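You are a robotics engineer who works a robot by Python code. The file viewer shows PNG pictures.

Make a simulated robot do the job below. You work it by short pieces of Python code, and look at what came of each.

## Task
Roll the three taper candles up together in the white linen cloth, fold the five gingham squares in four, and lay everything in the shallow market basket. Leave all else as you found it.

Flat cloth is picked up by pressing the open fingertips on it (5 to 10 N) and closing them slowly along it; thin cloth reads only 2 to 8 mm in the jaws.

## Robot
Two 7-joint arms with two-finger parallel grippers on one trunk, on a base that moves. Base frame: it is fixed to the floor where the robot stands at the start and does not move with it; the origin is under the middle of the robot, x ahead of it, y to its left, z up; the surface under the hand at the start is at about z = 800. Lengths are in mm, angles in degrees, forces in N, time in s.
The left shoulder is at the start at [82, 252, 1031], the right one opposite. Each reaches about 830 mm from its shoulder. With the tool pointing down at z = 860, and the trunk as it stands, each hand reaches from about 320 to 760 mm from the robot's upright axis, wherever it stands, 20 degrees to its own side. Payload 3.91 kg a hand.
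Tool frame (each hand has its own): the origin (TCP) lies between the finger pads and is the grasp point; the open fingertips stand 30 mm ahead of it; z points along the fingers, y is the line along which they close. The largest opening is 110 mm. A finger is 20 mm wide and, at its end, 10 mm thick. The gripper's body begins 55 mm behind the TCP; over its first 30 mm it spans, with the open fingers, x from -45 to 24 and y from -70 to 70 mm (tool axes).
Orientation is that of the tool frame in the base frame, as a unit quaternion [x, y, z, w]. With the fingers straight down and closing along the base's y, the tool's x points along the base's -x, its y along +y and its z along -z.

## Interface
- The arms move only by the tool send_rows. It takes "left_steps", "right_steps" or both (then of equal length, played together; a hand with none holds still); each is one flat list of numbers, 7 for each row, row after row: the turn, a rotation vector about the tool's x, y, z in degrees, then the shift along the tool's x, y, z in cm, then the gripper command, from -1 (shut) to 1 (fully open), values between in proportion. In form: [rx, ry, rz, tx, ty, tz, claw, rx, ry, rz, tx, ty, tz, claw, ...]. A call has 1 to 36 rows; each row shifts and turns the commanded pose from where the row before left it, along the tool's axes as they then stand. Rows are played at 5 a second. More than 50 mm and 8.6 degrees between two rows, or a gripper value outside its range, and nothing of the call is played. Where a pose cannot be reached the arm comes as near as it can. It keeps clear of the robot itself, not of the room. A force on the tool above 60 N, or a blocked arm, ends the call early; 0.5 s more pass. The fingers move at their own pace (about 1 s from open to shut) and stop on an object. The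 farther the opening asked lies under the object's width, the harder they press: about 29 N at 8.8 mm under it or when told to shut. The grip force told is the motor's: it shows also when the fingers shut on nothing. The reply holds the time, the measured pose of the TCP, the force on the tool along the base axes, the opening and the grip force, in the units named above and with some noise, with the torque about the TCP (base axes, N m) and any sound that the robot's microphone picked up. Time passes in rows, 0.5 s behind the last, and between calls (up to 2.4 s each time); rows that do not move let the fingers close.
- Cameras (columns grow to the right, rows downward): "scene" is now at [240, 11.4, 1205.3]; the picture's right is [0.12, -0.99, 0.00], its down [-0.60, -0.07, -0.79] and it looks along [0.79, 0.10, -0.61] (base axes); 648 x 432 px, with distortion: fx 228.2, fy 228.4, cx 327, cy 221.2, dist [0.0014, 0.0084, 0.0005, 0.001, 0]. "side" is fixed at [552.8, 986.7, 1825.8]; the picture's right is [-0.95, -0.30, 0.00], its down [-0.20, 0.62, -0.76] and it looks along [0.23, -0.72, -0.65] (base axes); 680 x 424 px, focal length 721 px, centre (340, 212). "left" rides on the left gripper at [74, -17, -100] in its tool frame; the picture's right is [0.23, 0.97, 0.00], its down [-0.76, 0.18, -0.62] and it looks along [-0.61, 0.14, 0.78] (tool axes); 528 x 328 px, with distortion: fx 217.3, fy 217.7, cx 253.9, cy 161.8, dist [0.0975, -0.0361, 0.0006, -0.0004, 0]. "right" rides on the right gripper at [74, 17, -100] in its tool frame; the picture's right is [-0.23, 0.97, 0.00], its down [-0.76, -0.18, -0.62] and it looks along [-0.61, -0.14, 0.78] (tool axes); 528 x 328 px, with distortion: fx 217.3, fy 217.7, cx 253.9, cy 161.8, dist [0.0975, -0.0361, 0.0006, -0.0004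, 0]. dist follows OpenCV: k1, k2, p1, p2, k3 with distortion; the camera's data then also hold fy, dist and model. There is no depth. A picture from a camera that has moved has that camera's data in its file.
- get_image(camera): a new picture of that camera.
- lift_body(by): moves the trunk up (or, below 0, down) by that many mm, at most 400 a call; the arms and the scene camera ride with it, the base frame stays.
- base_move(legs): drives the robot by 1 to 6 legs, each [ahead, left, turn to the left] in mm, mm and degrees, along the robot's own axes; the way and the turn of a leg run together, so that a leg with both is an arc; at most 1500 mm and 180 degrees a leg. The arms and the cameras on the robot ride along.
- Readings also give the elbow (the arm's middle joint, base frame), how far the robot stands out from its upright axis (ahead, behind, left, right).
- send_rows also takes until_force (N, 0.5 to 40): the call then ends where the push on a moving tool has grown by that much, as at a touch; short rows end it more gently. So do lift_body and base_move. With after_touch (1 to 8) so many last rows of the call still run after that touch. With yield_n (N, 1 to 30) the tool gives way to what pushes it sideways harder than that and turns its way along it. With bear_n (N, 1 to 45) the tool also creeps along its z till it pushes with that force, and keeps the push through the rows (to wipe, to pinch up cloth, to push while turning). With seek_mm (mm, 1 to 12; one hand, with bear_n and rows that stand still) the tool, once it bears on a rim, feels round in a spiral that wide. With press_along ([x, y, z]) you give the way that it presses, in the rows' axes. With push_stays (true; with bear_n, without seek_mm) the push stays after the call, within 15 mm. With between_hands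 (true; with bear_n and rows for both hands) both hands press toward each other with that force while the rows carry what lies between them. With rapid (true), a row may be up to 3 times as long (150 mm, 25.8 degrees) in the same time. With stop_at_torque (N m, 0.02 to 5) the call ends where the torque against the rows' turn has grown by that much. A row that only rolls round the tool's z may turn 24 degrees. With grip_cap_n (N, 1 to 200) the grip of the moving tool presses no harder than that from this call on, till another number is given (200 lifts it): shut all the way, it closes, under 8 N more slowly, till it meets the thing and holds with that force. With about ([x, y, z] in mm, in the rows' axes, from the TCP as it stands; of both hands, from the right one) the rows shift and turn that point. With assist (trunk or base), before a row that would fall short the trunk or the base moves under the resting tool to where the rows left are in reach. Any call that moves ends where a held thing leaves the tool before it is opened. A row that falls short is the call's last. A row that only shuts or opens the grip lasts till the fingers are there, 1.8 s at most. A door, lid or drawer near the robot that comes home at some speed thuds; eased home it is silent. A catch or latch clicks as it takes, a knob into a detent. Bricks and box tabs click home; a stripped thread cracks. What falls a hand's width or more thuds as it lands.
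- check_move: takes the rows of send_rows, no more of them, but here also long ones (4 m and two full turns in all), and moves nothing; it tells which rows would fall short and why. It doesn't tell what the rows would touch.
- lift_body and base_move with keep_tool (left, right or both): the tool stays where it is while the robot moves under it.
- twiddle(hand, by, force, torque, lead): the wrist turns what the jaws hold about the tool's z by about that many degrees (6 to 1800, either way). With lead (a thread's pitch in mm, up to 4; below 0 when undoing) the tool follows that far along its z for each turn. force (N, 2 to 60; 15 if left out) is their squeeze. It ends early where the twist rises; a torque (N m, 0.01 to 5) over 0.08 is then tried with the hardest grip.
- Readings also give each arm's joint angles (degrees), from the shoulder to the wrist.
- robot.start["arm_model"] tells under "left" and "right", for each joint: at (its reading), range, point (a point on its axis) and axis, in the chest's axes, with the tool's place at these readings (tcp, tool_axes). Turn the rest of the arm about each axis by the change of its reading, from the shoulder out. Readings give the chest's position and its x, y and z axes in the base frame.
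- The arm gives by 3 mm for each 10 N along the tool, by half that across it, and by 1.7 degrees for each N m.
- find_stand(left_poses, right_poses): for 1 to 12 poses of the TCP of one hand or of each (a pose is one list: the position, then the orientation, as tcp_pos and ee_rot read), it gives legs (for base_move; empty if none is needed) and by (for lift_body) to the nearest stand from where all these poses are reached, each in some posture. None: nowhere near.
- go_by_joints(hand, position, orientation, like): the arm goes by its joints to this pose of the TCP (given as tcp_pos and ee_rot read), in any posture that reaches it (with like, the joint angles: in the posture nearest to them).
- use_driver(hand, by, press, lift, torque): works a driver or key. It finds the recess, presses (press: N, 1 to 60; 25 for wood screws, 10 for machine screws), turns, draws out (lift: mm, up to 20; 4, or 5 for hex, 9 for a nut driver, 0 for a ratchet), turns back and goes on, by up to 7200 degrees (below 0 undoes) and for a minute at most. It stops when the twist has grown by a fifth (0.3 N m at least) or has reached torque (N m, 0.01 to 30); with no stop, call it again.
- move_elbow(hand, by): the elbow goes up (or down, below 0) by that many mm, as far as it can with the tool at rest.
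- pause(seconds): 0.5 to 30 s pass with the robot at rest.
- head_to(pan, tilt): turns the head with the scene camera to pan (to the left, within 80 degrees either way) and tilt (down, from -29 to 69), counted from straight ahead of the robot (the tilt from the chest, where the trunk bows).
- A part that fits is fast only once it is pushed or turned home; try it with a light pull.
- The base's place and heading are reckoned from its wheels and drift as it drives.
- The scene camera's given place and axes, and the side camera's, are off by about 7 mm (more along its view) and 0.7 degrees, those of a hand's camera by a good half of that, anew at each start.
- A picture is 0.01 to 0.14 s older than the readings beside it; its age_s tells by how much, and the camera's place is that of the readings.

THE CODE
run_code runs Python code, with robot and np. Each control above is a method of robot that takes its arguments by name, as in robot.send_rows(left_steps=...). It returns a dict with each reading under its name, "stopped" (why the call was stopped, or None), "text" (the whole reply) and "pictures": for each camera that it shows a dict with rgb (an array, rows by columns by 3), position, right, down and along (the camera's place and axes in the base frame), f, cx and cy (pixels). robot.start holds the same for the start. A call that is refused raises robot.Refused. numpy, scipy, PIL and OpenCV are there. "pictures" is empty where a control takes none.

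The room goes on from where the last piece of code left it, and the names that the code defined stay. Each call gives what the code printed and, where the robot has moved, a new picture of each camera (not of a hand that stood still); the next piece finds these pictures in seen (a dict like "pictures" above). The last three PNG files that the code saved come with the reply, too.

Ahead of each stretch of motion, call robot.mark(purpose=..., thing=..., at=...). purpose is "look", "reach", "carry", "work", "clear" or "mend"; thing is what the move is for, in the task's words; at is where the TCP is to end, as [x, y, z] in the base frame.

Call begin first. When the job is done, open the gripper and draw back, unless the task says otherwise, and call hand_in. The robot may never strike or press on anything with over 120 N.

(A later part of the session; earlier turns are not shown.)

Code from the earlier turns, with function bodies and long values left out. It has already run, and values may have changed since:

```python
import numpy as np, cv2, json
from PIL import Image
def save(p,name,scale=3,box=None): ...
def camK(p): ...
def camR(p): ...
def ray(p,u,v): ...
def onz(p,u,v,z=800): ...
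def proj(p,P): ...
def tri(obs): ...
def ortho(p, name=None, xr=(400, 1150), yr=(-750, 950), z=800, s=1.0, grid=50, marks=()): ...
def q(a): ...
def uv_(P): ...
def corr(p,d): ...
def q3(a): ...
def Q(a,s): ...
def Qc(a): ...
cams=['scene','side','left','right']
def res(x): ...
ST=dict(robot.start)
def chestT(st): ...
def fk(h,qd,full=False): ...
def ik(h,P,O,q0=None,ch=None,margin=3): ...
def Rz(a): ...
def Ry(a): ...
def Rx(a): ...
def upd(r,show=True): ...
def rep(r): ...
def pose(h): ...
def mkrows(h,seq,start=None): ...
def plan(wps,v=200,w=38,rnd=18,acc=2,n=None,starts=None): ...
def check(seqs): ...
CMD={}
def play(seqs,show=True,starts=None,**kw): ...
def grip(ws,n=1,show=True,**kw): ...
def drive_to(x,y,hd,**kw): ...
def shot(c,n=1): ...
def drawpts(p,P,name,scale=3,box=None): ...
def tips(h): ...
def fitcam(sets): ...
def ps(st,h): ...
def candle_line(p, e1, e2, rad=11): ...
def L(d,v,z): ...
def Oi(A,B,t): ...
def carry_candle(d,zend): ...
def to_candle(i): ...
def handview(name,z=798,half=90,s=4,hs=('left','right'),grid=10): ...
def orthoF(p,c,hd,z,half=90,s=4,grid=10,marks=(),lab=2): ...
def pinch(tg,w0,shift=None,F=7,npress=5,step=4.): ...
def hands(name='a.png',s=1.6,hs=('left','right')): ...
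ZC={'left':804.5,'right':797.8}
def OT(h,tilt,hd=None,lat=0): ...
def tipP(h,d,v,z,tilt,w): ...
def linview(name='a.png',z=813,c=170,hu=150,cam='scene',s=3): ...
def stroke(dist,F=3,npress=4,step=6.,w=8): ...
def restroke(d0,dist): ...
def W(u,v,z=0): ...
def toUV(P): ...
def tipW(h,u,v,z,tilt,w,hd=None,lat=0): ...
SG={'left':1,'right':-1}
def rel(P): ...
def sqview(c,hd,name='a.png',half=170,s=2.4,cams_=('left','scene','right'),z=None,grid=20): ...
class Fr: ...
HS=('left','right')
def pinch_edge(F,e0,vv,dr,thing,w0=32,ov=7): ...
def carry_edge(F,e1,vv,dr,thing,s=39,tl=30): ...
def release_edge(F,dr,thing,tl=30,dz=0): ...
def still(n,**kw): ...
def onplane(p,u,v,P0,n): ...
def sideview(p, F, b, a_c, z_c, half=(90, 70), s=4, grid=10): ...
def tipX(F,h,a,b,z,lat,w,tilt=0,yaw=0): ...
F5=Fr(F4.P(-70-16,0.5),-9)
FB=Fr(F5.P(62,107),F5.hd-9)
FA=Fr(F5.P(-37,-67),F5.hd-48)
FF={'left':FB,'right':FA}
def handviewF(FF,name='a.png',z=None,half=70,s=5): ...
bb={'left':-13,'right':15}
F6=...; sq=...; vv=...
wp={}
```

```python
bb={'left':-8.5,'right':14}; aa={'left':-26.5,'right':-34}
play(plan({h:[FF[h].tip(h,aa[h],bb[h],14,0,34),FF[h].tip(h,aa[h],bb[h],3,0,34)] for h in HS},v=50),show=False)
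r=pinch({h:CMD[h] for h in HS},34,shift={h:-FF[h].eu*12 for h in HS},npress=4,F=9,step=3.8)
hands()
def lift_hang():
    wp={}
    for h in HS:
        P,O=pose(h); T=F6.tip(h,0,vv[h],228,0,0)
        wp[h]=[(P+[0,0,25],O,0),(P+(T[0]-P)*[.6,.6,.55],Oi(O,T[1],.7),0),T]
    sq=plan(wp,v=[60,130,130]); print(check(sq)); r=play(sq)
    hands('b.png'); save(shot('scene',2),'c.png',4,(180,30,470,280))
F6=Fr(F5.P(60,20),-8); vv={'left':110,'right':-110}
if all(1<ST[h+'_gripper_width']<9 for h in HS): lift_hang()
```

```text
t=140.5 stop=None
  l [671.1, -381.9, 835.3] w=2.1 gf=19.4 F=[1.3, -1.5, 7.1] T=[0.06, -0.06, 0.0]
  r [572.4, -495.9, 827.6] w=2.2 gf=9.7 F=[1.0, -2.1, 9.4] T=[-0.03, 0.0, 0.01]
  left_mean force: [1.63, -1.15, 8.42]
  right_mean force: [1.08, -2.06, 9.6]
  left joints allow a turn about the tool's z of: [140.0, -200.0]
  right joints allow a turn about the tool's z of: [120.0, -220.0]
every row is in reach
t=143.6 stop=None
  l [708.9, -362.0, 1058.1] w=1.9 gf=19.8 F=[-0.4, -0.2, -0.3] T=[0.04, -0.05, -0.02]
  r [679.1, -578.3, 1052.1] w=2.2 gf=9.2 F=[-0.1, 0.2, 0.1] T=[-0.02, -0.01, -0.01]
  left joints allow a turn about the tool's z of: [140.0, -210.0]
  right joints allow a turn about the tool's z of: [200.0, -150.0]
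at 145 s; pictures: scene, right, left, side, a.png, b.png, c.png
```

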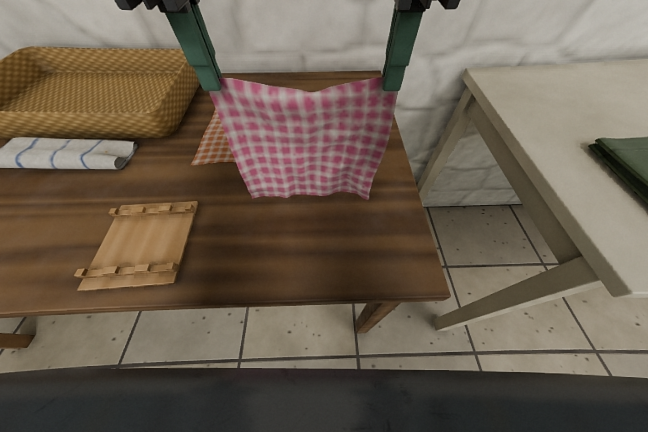

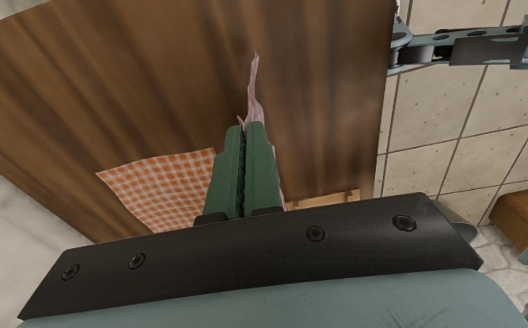

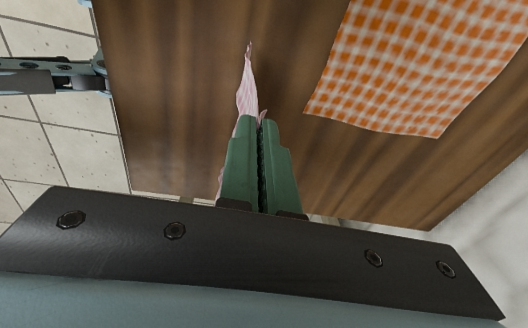

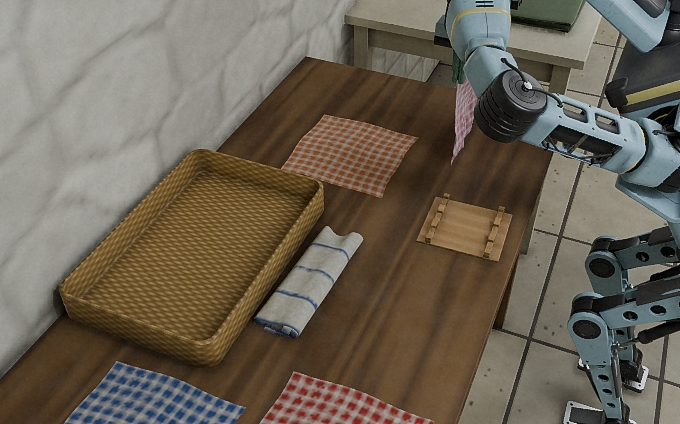

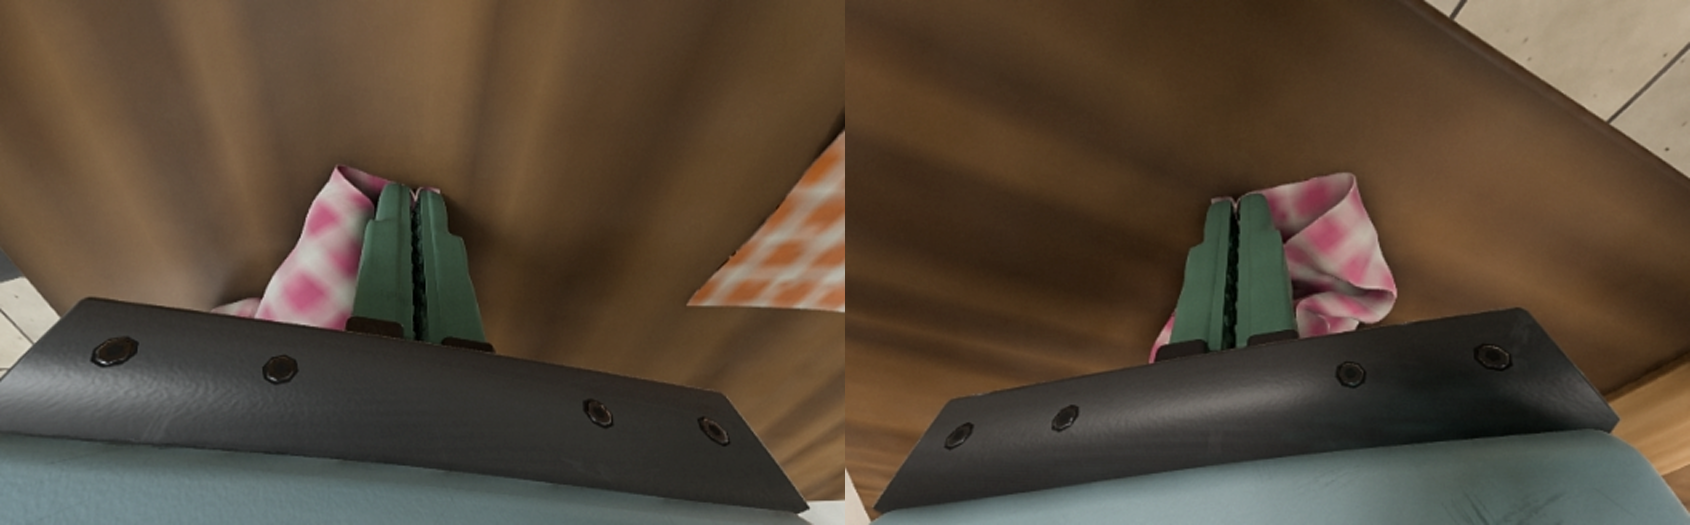

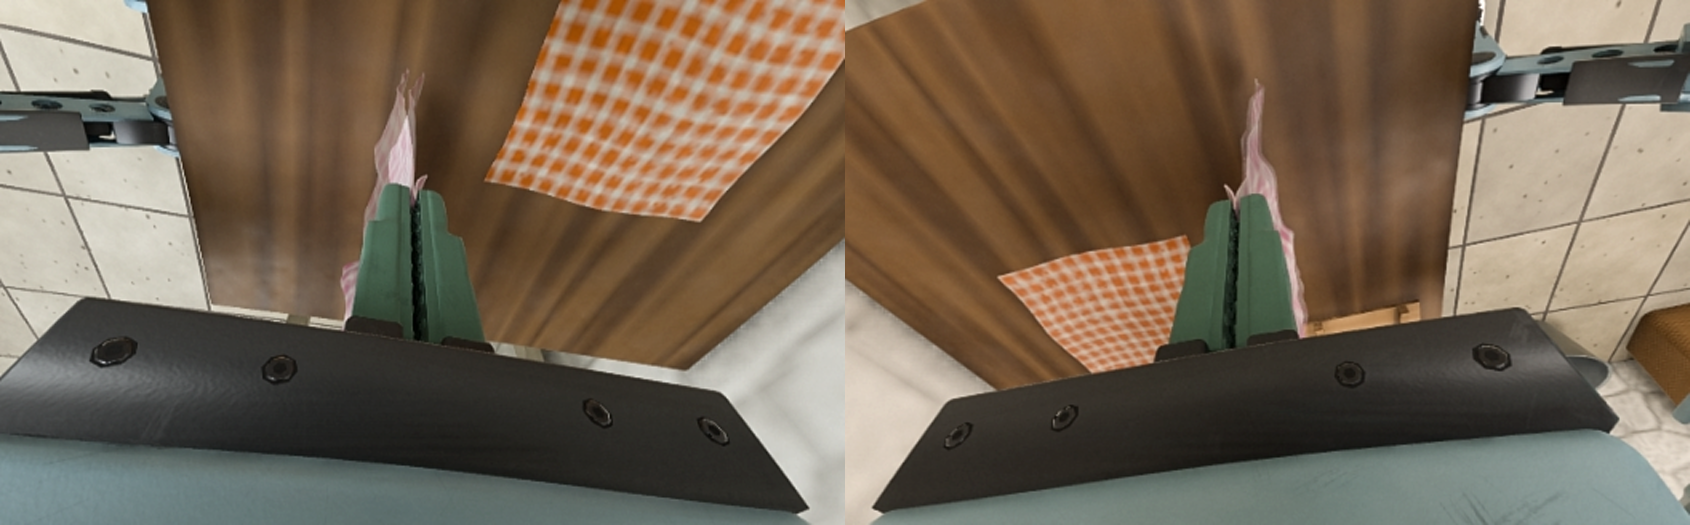

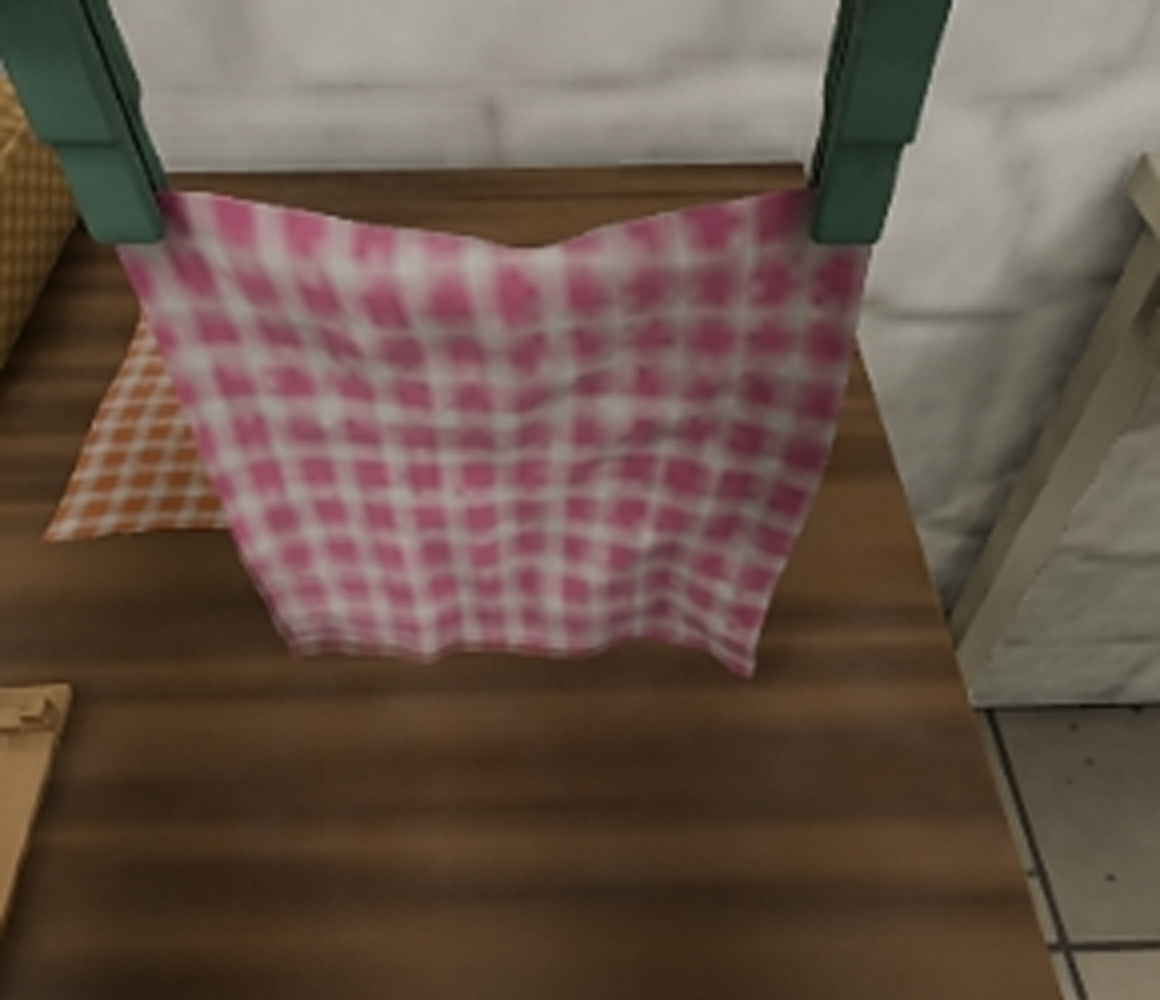

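```python
robot.mark(purpose='work',thing='pink gingham square',at=list(F6.tip('right',-130,-111,92,0,0)[0]))
vv={'left':112,'right':-112}
pts=[(-10,208),(-45,176),(-90,134),(-132,92)]
sq=plan({h:[F6.tip(h,a,vv[h],z,0,0) for a,z in pts] for h in HS},v=[90,110,110,100]); print(check(sq))
r=play(sq); hands()
ps_=sqview(F6.P(-60,0),F6.hd,'b.png',half=160,s=2.4,cams_=('left','right'))
ps_=sqview(F6.P(-60,0),F6.hd,'c.png',half=160,s=3,cams_=('scene',))
```

```text
every row is in reach
t=147.4 stop=None
  l [578.8, -341.9, 925.9] w=1.9 gf=19.6 F=[-0.4, -0.5, 0.0] T=[0.04, -0.04, -0.02]
  r [547.8, -563.4, 919.4] w=2.2 gf=9.6 F=[0.2, 0.6, 0.0] T=[-0.04, 0.02, -0.01]
  left joints allow a turn about the tool's z of: [170.0, -180.0]
  right joints allow a turn about the tool's z of: [180.0, -180.0]
at 148 s; pictures: scene, right, left, side, a.png, b.png, c.png
```

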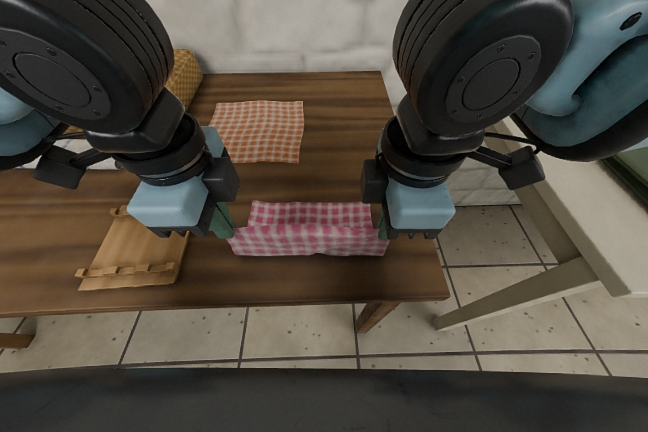

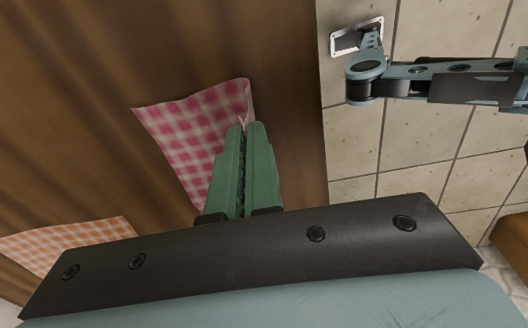

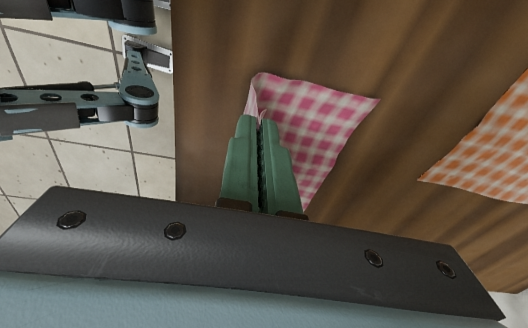

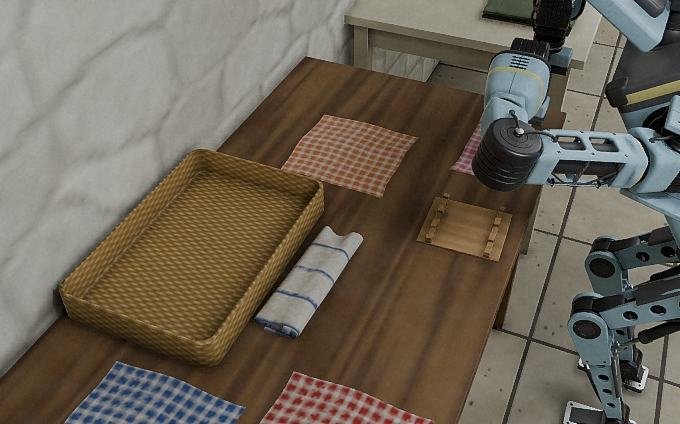

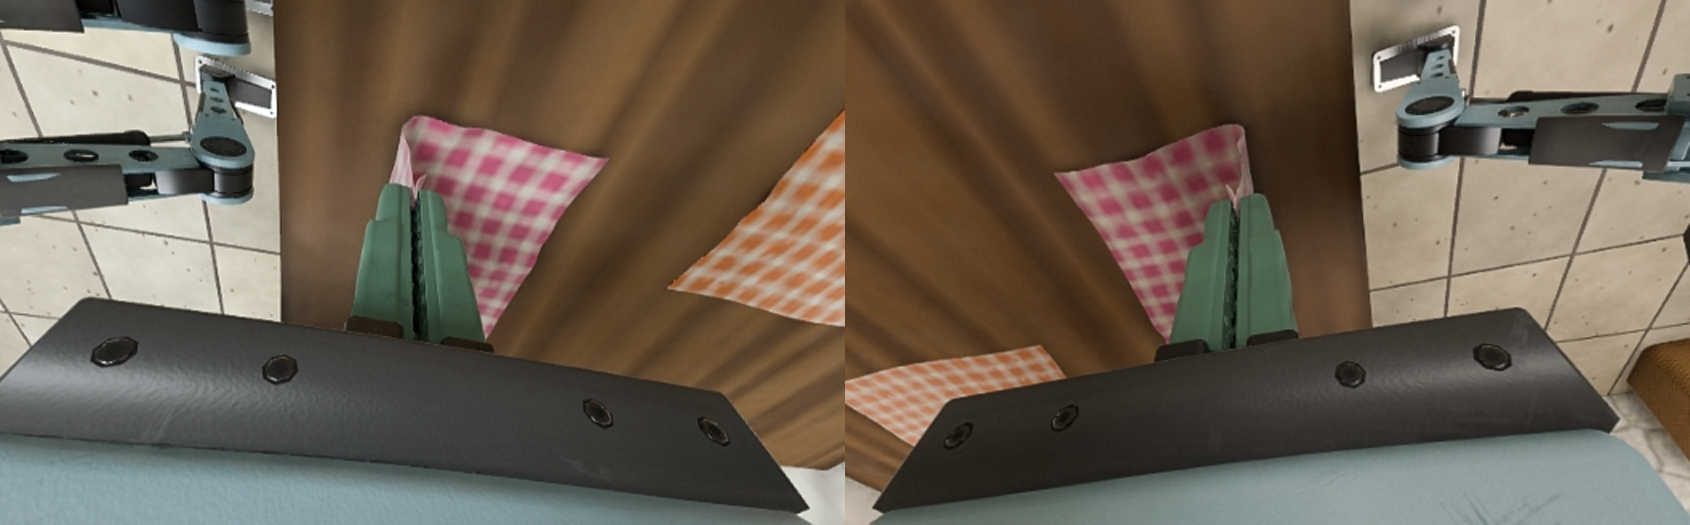

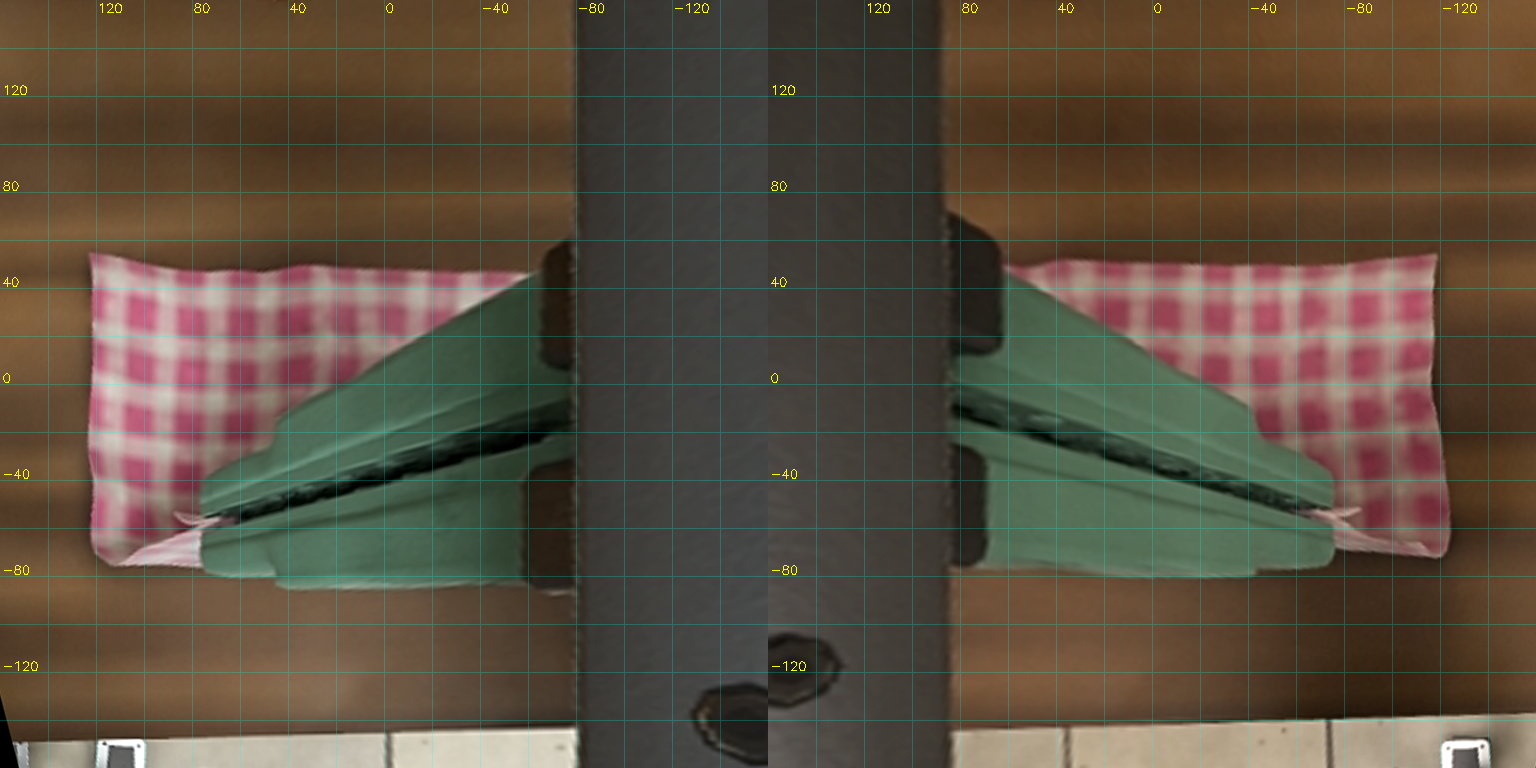

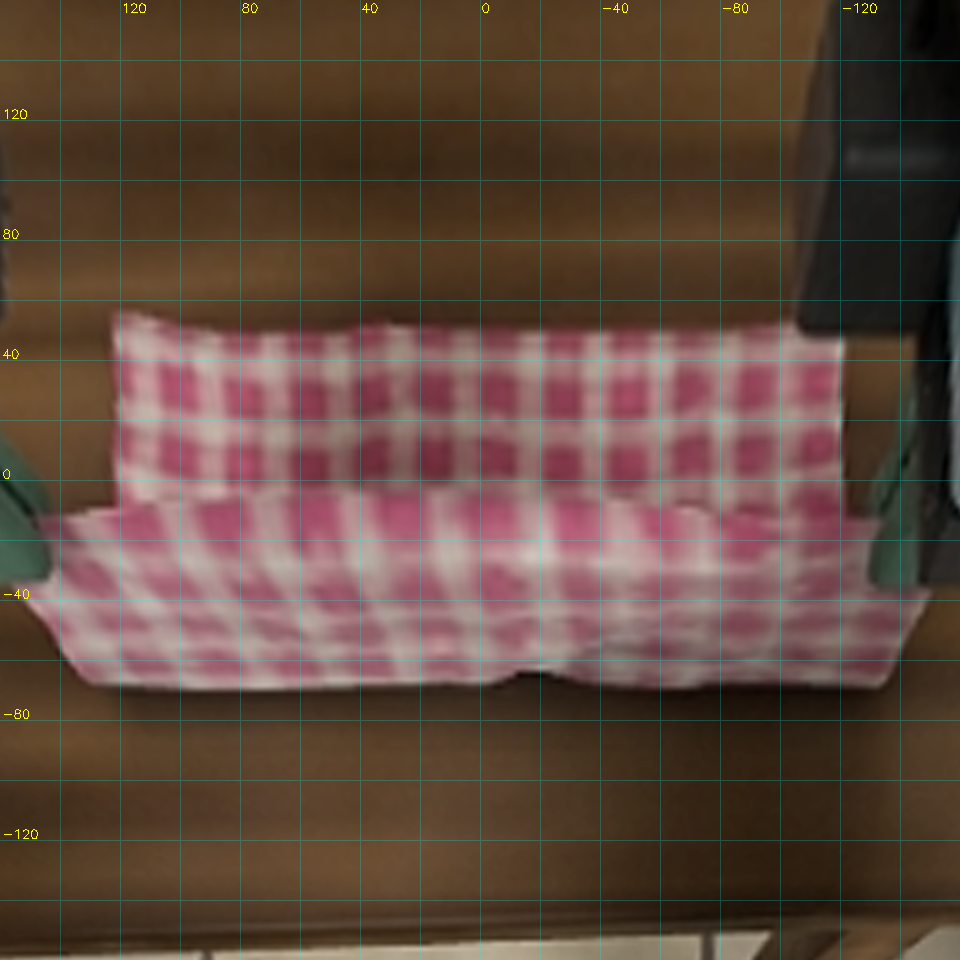

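```python
vv={'left':114,'right':-109}
robot.mark(purpose='work',thing='pink gingham square',at=list(F6.tip('right',-53,-109,12,0,0)[0]))
pts=[(-114,77,0),(-86,49,-3),(-65,25,-6),(-54,12,-8)]
r=play(plan({h:[F6.tip(h,a,vv[h],z,t,0) for a,z,t in pts] for h in HS},v=[80,90,70,45]),show=False)
hands()
robot.mark(purpose='clear',thing='pink gingham square',at=list(F6.tip('right',-10,-109,60,0,56)[0]))
sq={h:[F6.tip(h,a,vv[h],z,t,w) for a,z,t,w in [(-52,12,-8,16),(-42,12,-6,36),(-28,12,-3,54),(-14,12,0,56),(-4,16,0,56),(0,34,0,56),(-6,56,0,50)]] for h in HS}
r=play(sq); hands('b.png')
ps_=sqview(F6.P(-60,0),F6.hd,'c.png',half=160,s=2.4,cams_=('left','right'))
```

```text
t=152.1 stop=None
  l [703.3, -356.4, 889.7] w=50.6 gf=0.1 F=[-1.1, 0.0, 0.1] T=[0.01, -0.15, 0.0]
  r [673.1, -577.5, 883.7] w=49.9 gf=0.0 F=[0.0, 0.3, 0.0] T=[-0.03, 0.0, 0.0]
  left joints allow a turn about the tool's z of: [150.0, -210.0]
  right joints allow a turn about the tool's z of: [190.0, -150.0]
at 152 s; pictures: scene, right, left, side, a.png, b.png, c.png
```

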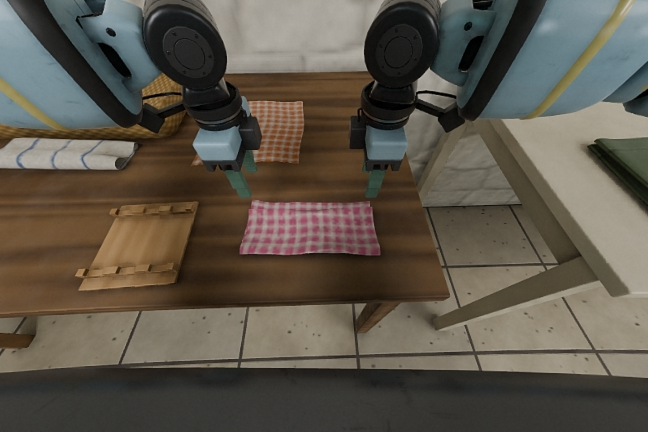

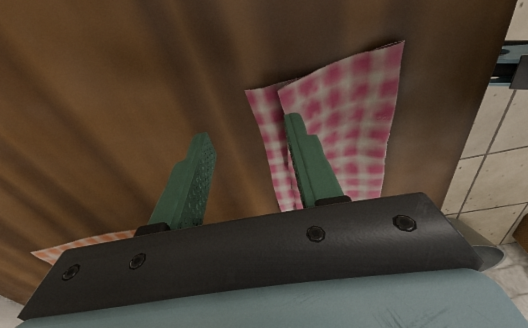

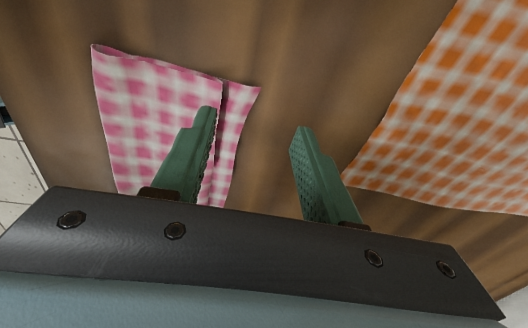

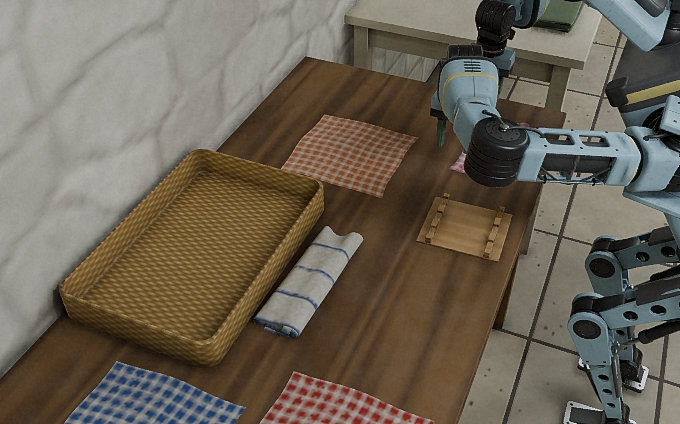

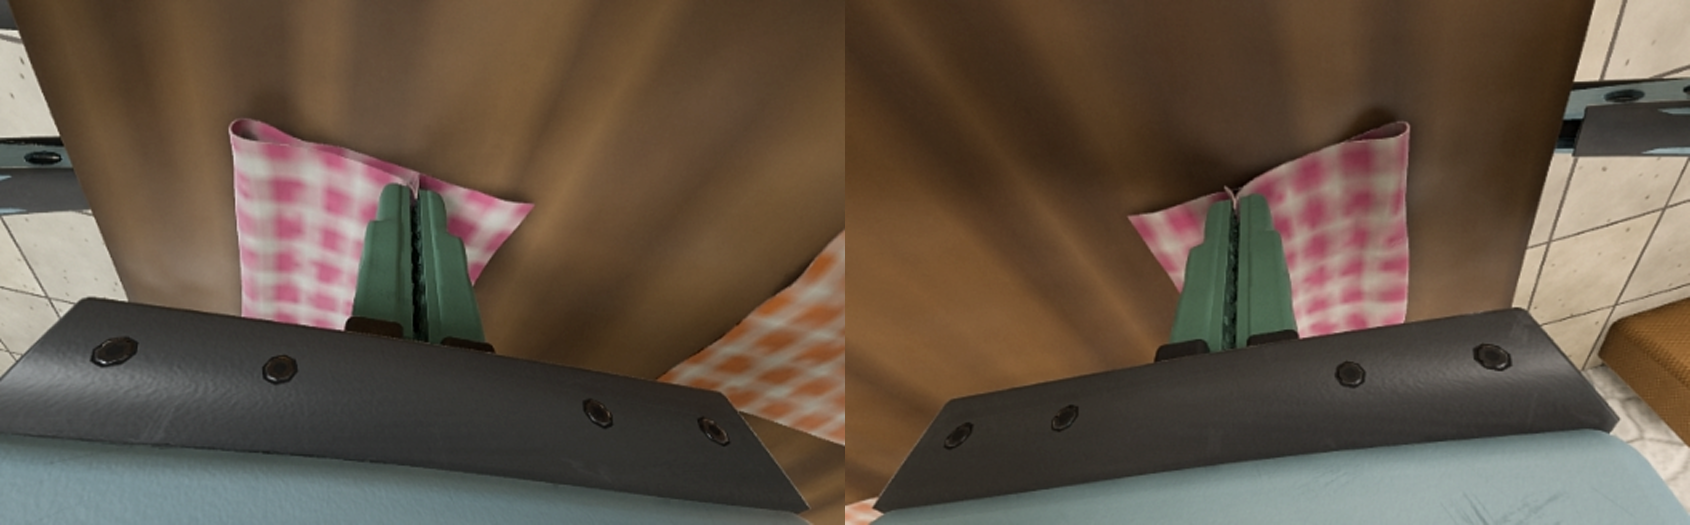

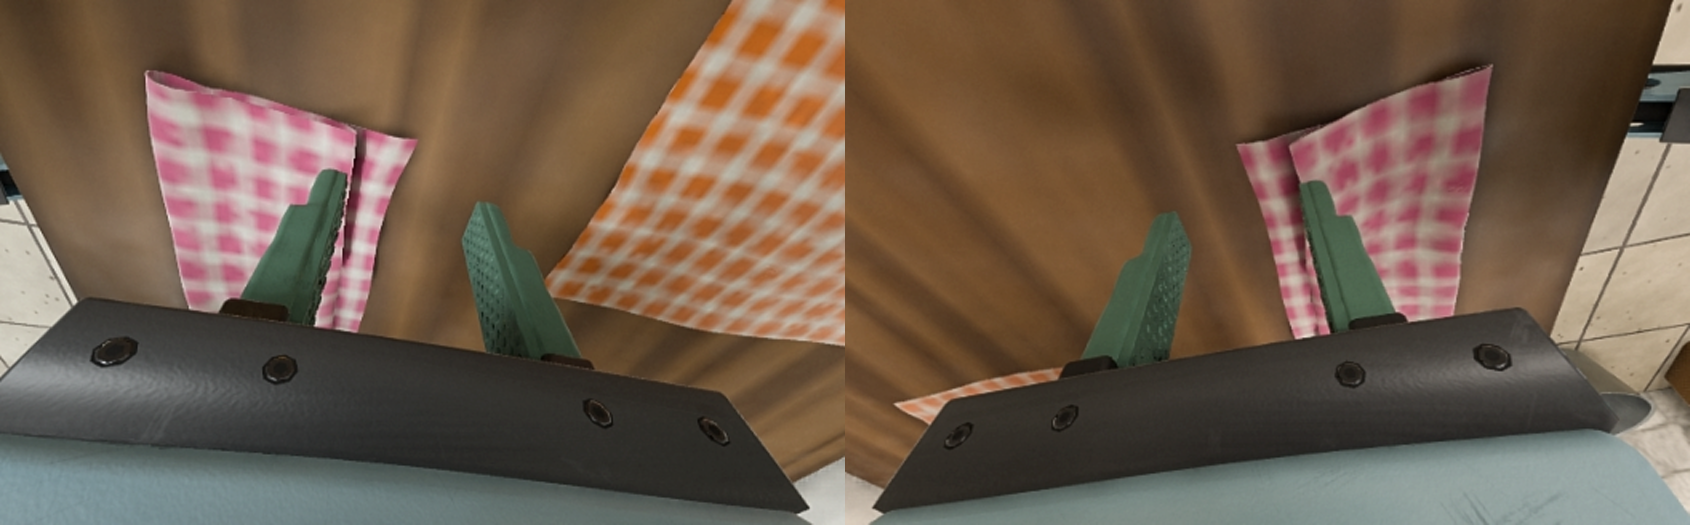

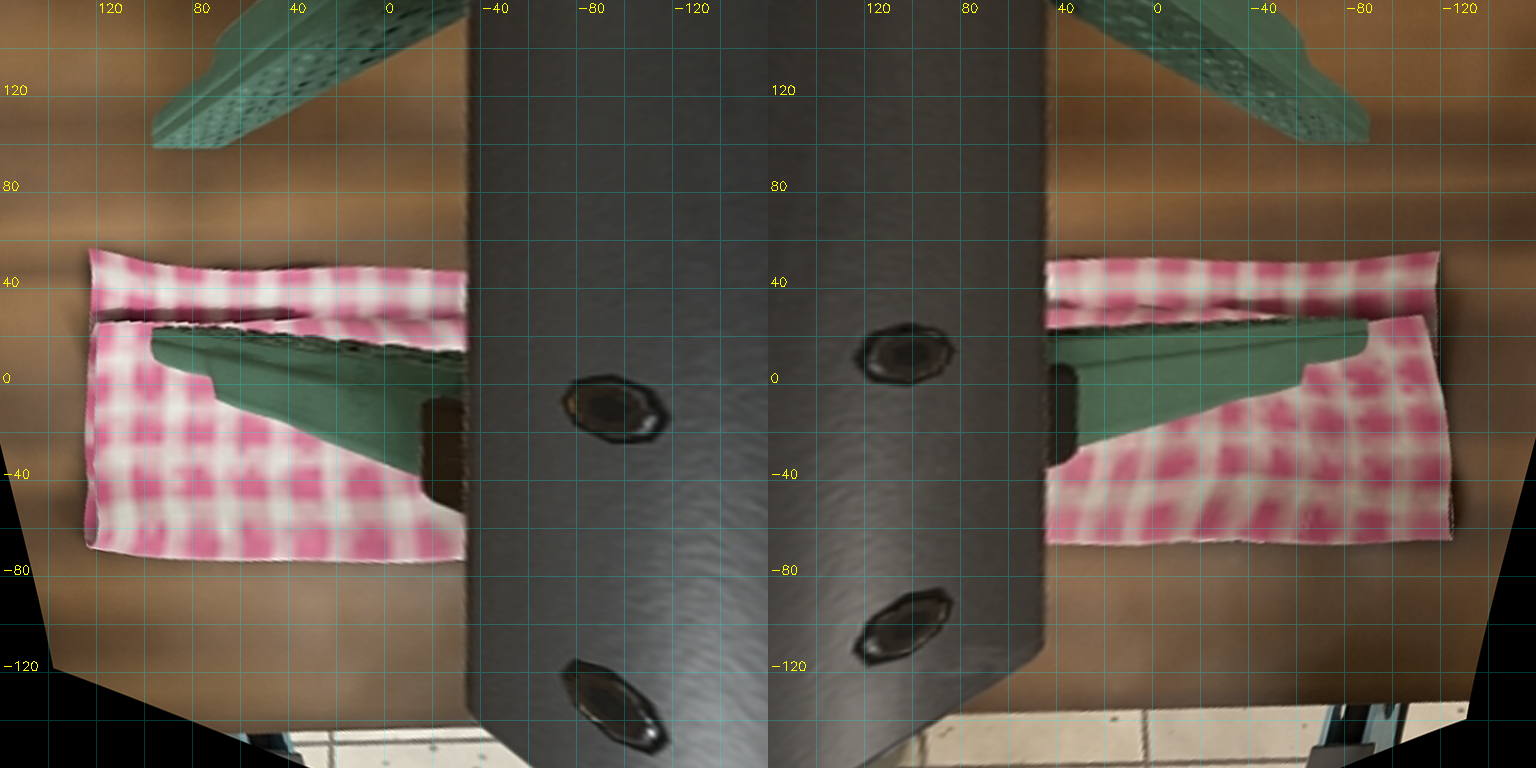

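```python
F7=Fr(F6.P(-60,0),F6.hd); vv={'left':74,'right':-72}
aa={'left':-73-3+13,'right':-66.5-3+13}
robot.mark(purpose='mend',thing='pink gingham square',at=list(F7.tip('right',aa['right'],-72,0,0,26)[0]))
play(plan({h:[F7.tip(h,aa[h]+6,vv[h],36,0,28),F7.tip(h,aa[h],vv[h],20,0,26),F7.tip(h,aa[h],vv[h],3,0,26)] for h in HS},v=[160,90,60]),show=False)
r=pinch({h:CMD[h] for h in HS},26,shift={h:F7.eu*9 for h in HS},npress=4,step=4.3)
hands()
if all(1<ST[h+'_gripper_width']<10 for h in HS):
    vv={'left':73,'right':-71}
    sq=plan({h:[F7.tip(h,aa[h]+10,vv[h],14,0,0),F7.tip(h,aa[h]+14,vv[h],65,0,0),F7.tip(h,-55,vv[h],138,0,0)] for h in HS},v=[50,100,110]); print(check(sq))
    r=play(sq); hands('b.png'); save(shot('scene',2),'c.png',5,(200,100,440,290))
```

```text
t=156.6 stop=None
  l [590.1, -381.7, 834.9] w=1.8 gf=28.9 F=[-2.1, -0.4, 6.6] T=[0.05, -0.03, 0.0]
  r [576.3, -526.3, 827.6] w=4.8 gf=3.9 F=[-1.9, 0.1, 6.7] T=[-0.02, -0.04, -0.01]
  left_mean force: [-2.04, -0.38, 6.72]
  right_mean force: [-1.94, 0.15, 6.74]
  left joints allow a turn about the tool's z of: [170.0, -170.0]
  right joints allow a turn about the tool's z of: [170.0, -170.0]
every row is in reach
t=158.8 stop=None
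  l [592.0, -383.0, 969.4] w=1.8 gf=29.2 F=[-0.4, -0.4, -0.2] T=[0.06, -0.06, 0.0]
  r [571.3, -525.7, 962.6] w=1.8 gf=29.3 F=[0.0, 0.1, -0.1] T=[-0.02, 0.01, -0.01]
  left joints allow a turn about the tool's z of: [170.0, -180.0]
  right joints allow a turn about the tool's z of: [180.0, -180.0]
at 160 s; pictures: scene, right, left, side, a.png, b.png, c.png
```

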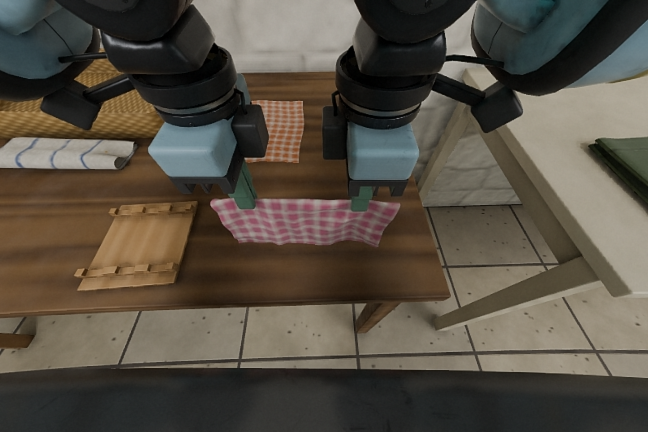

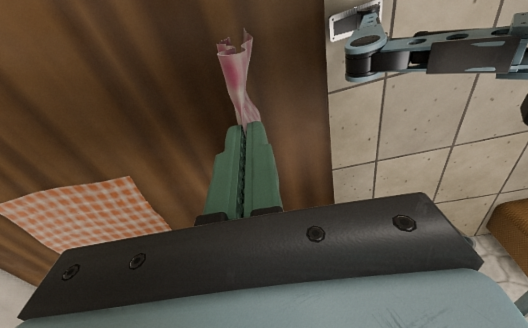

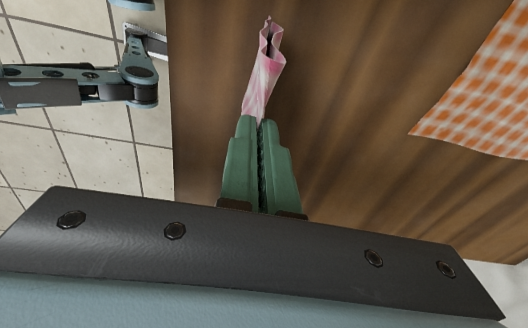

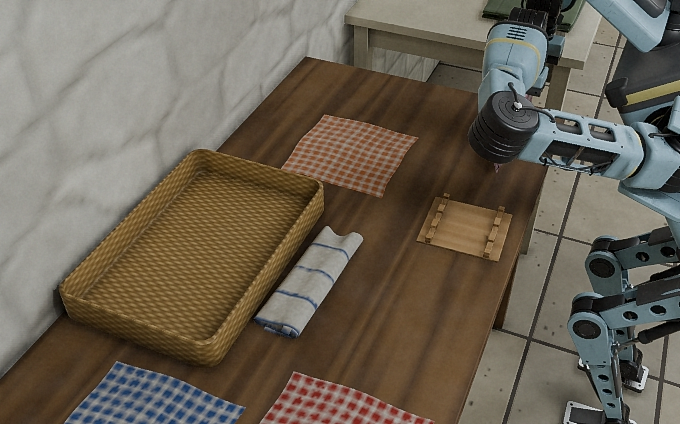

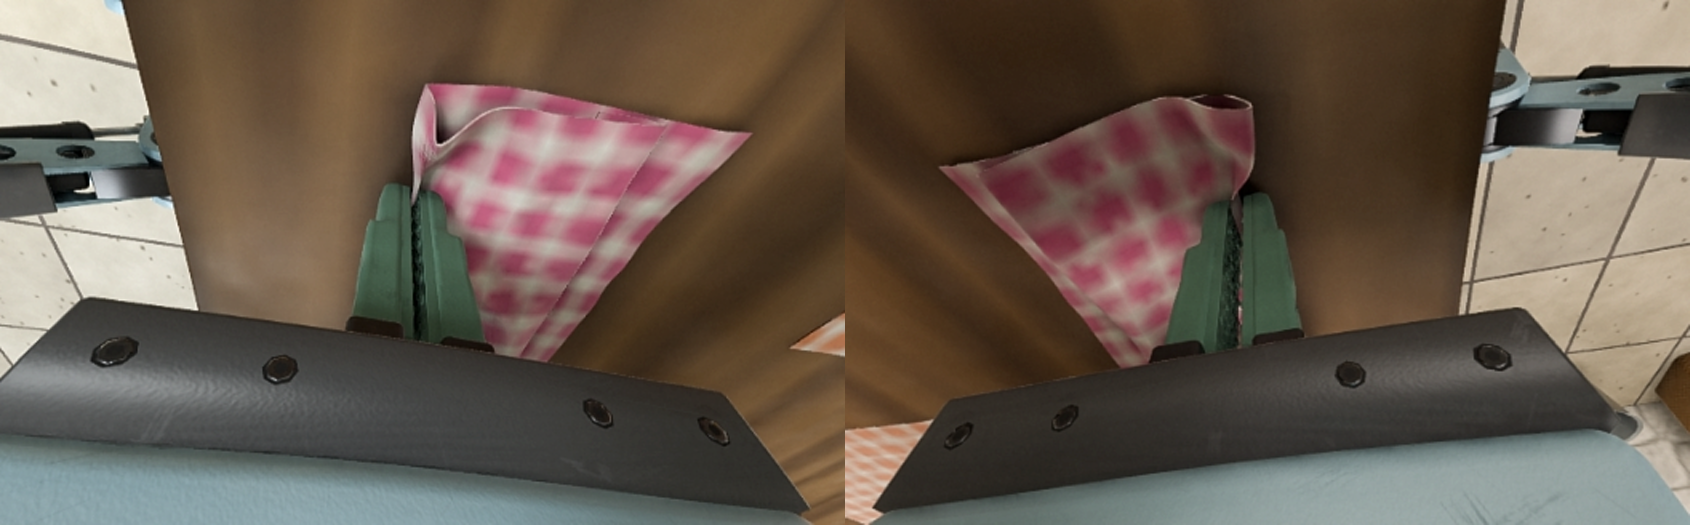

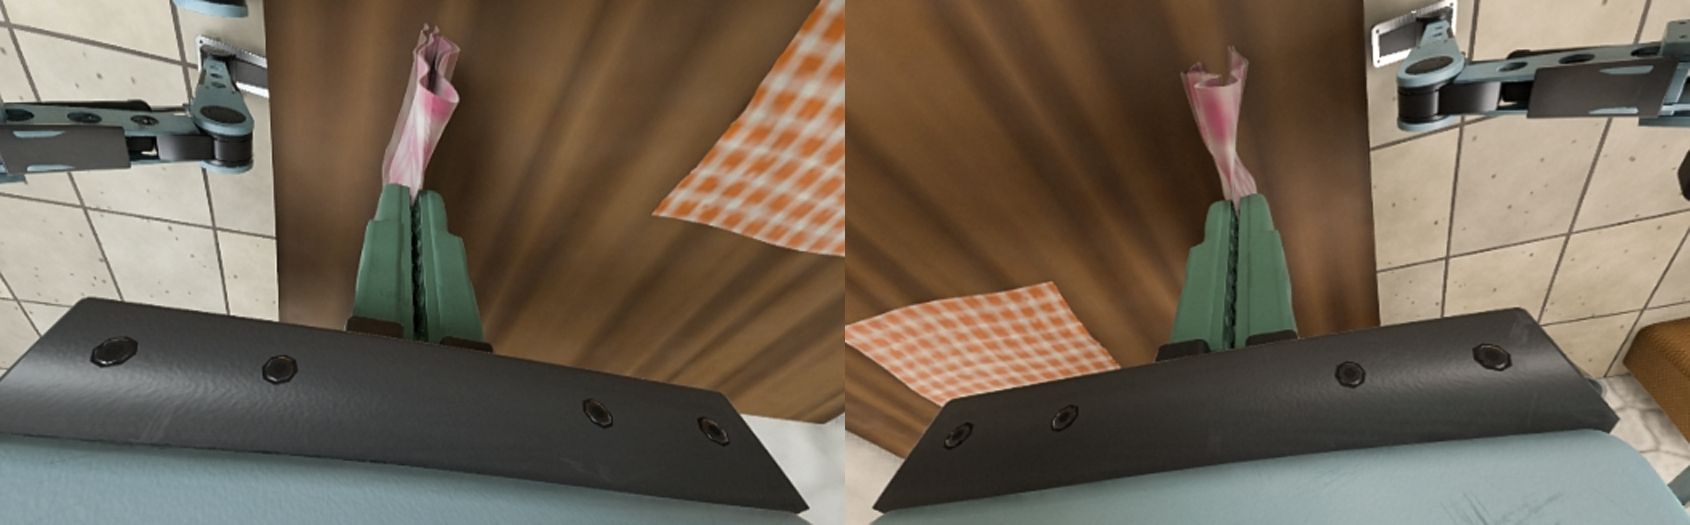

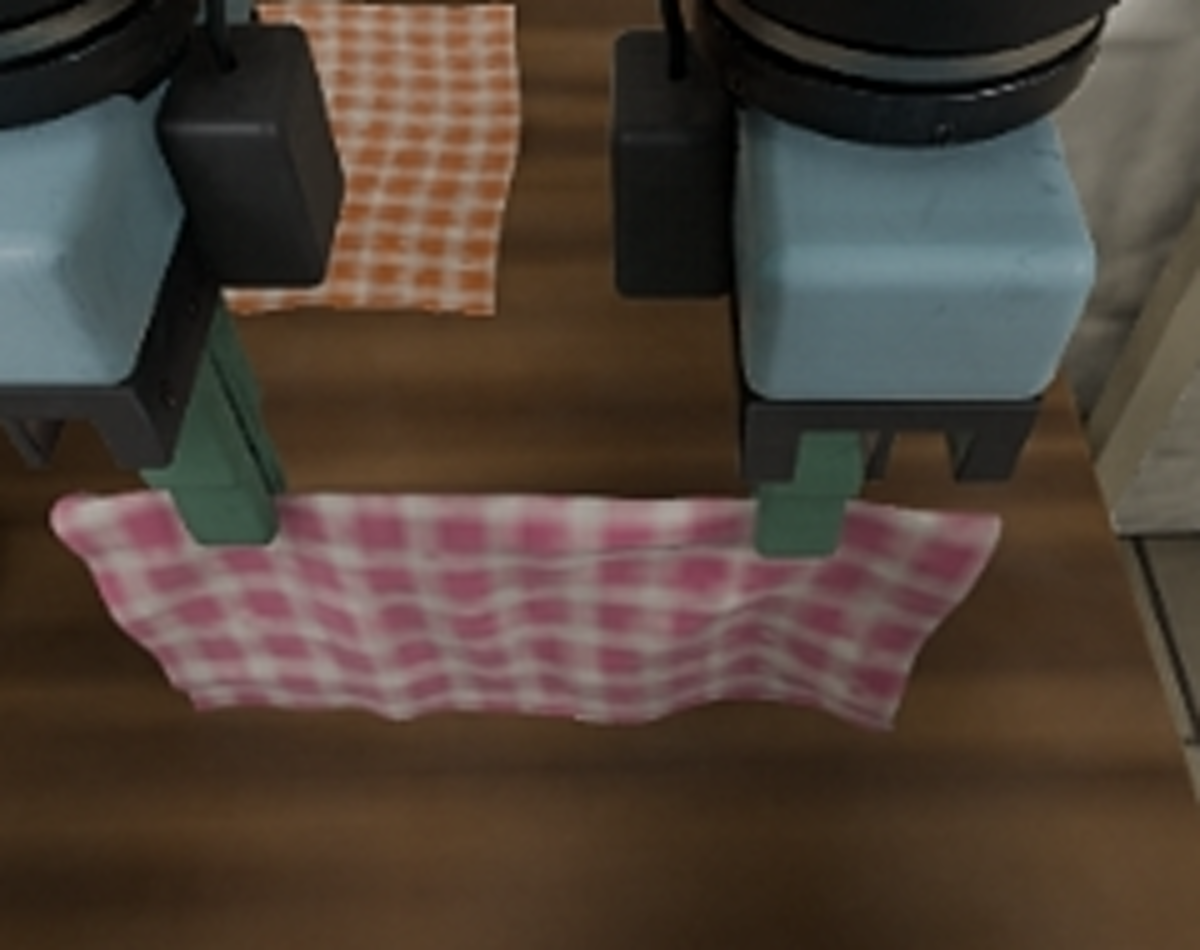

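```python
H={k:shot(k,4) for k in cams}
im=np.hstack([cv2.resize(H['left']['rgb'][0:100,230:310],None,fx=10,fy=10,interpolation=cv2.INTER_CUBIC),cv2.resize(H['right']['rgb'][10:110,195:275],None,fx=10,fy=10,interpolation=cv2.INTER_CUBIC)])
Image.fromarray(np.clip(im*1.4,0,255).astype(np.uint8)).save('a.png')
# feasibility of close two-hand poses
def pairpose(F,h,half,z,lean,w,a=0,tilt=0):
    O=OT(h,tilt,F.hd,lat=-lean*SG[h]); return (F.P(a,half*SG[h],ZC[h]+z)-O[:,2]*30,O,w)
for yaw in (0,30,45):
    for half,lean in ((54,0),(52,2),(48,4),(46,6)):
        Fq=Fr(F7.P(20,0),F7.hd+yaw)
        print(yaw,half,lean,check({h:[pairpose(Fq,h,half,5,lean,36)] for h in HS})[:230])
```

```text
0 54 0 every row is in reach
0 52 2 every row is in reach
0 48 4 every row is in reach
0 46 6 every row is in reach
30 54 0 every row is in reach
30 52 2 every row is in reach
30 48 4 every row is in reach
30 46 6 every row is in reach
45 54 0 every row is in reach
45 52 2 every row is in reach
45 48 4 every row is in reach
45 46 6 every row is in reach
at 161 s; pictures: scene, side, a.png
```

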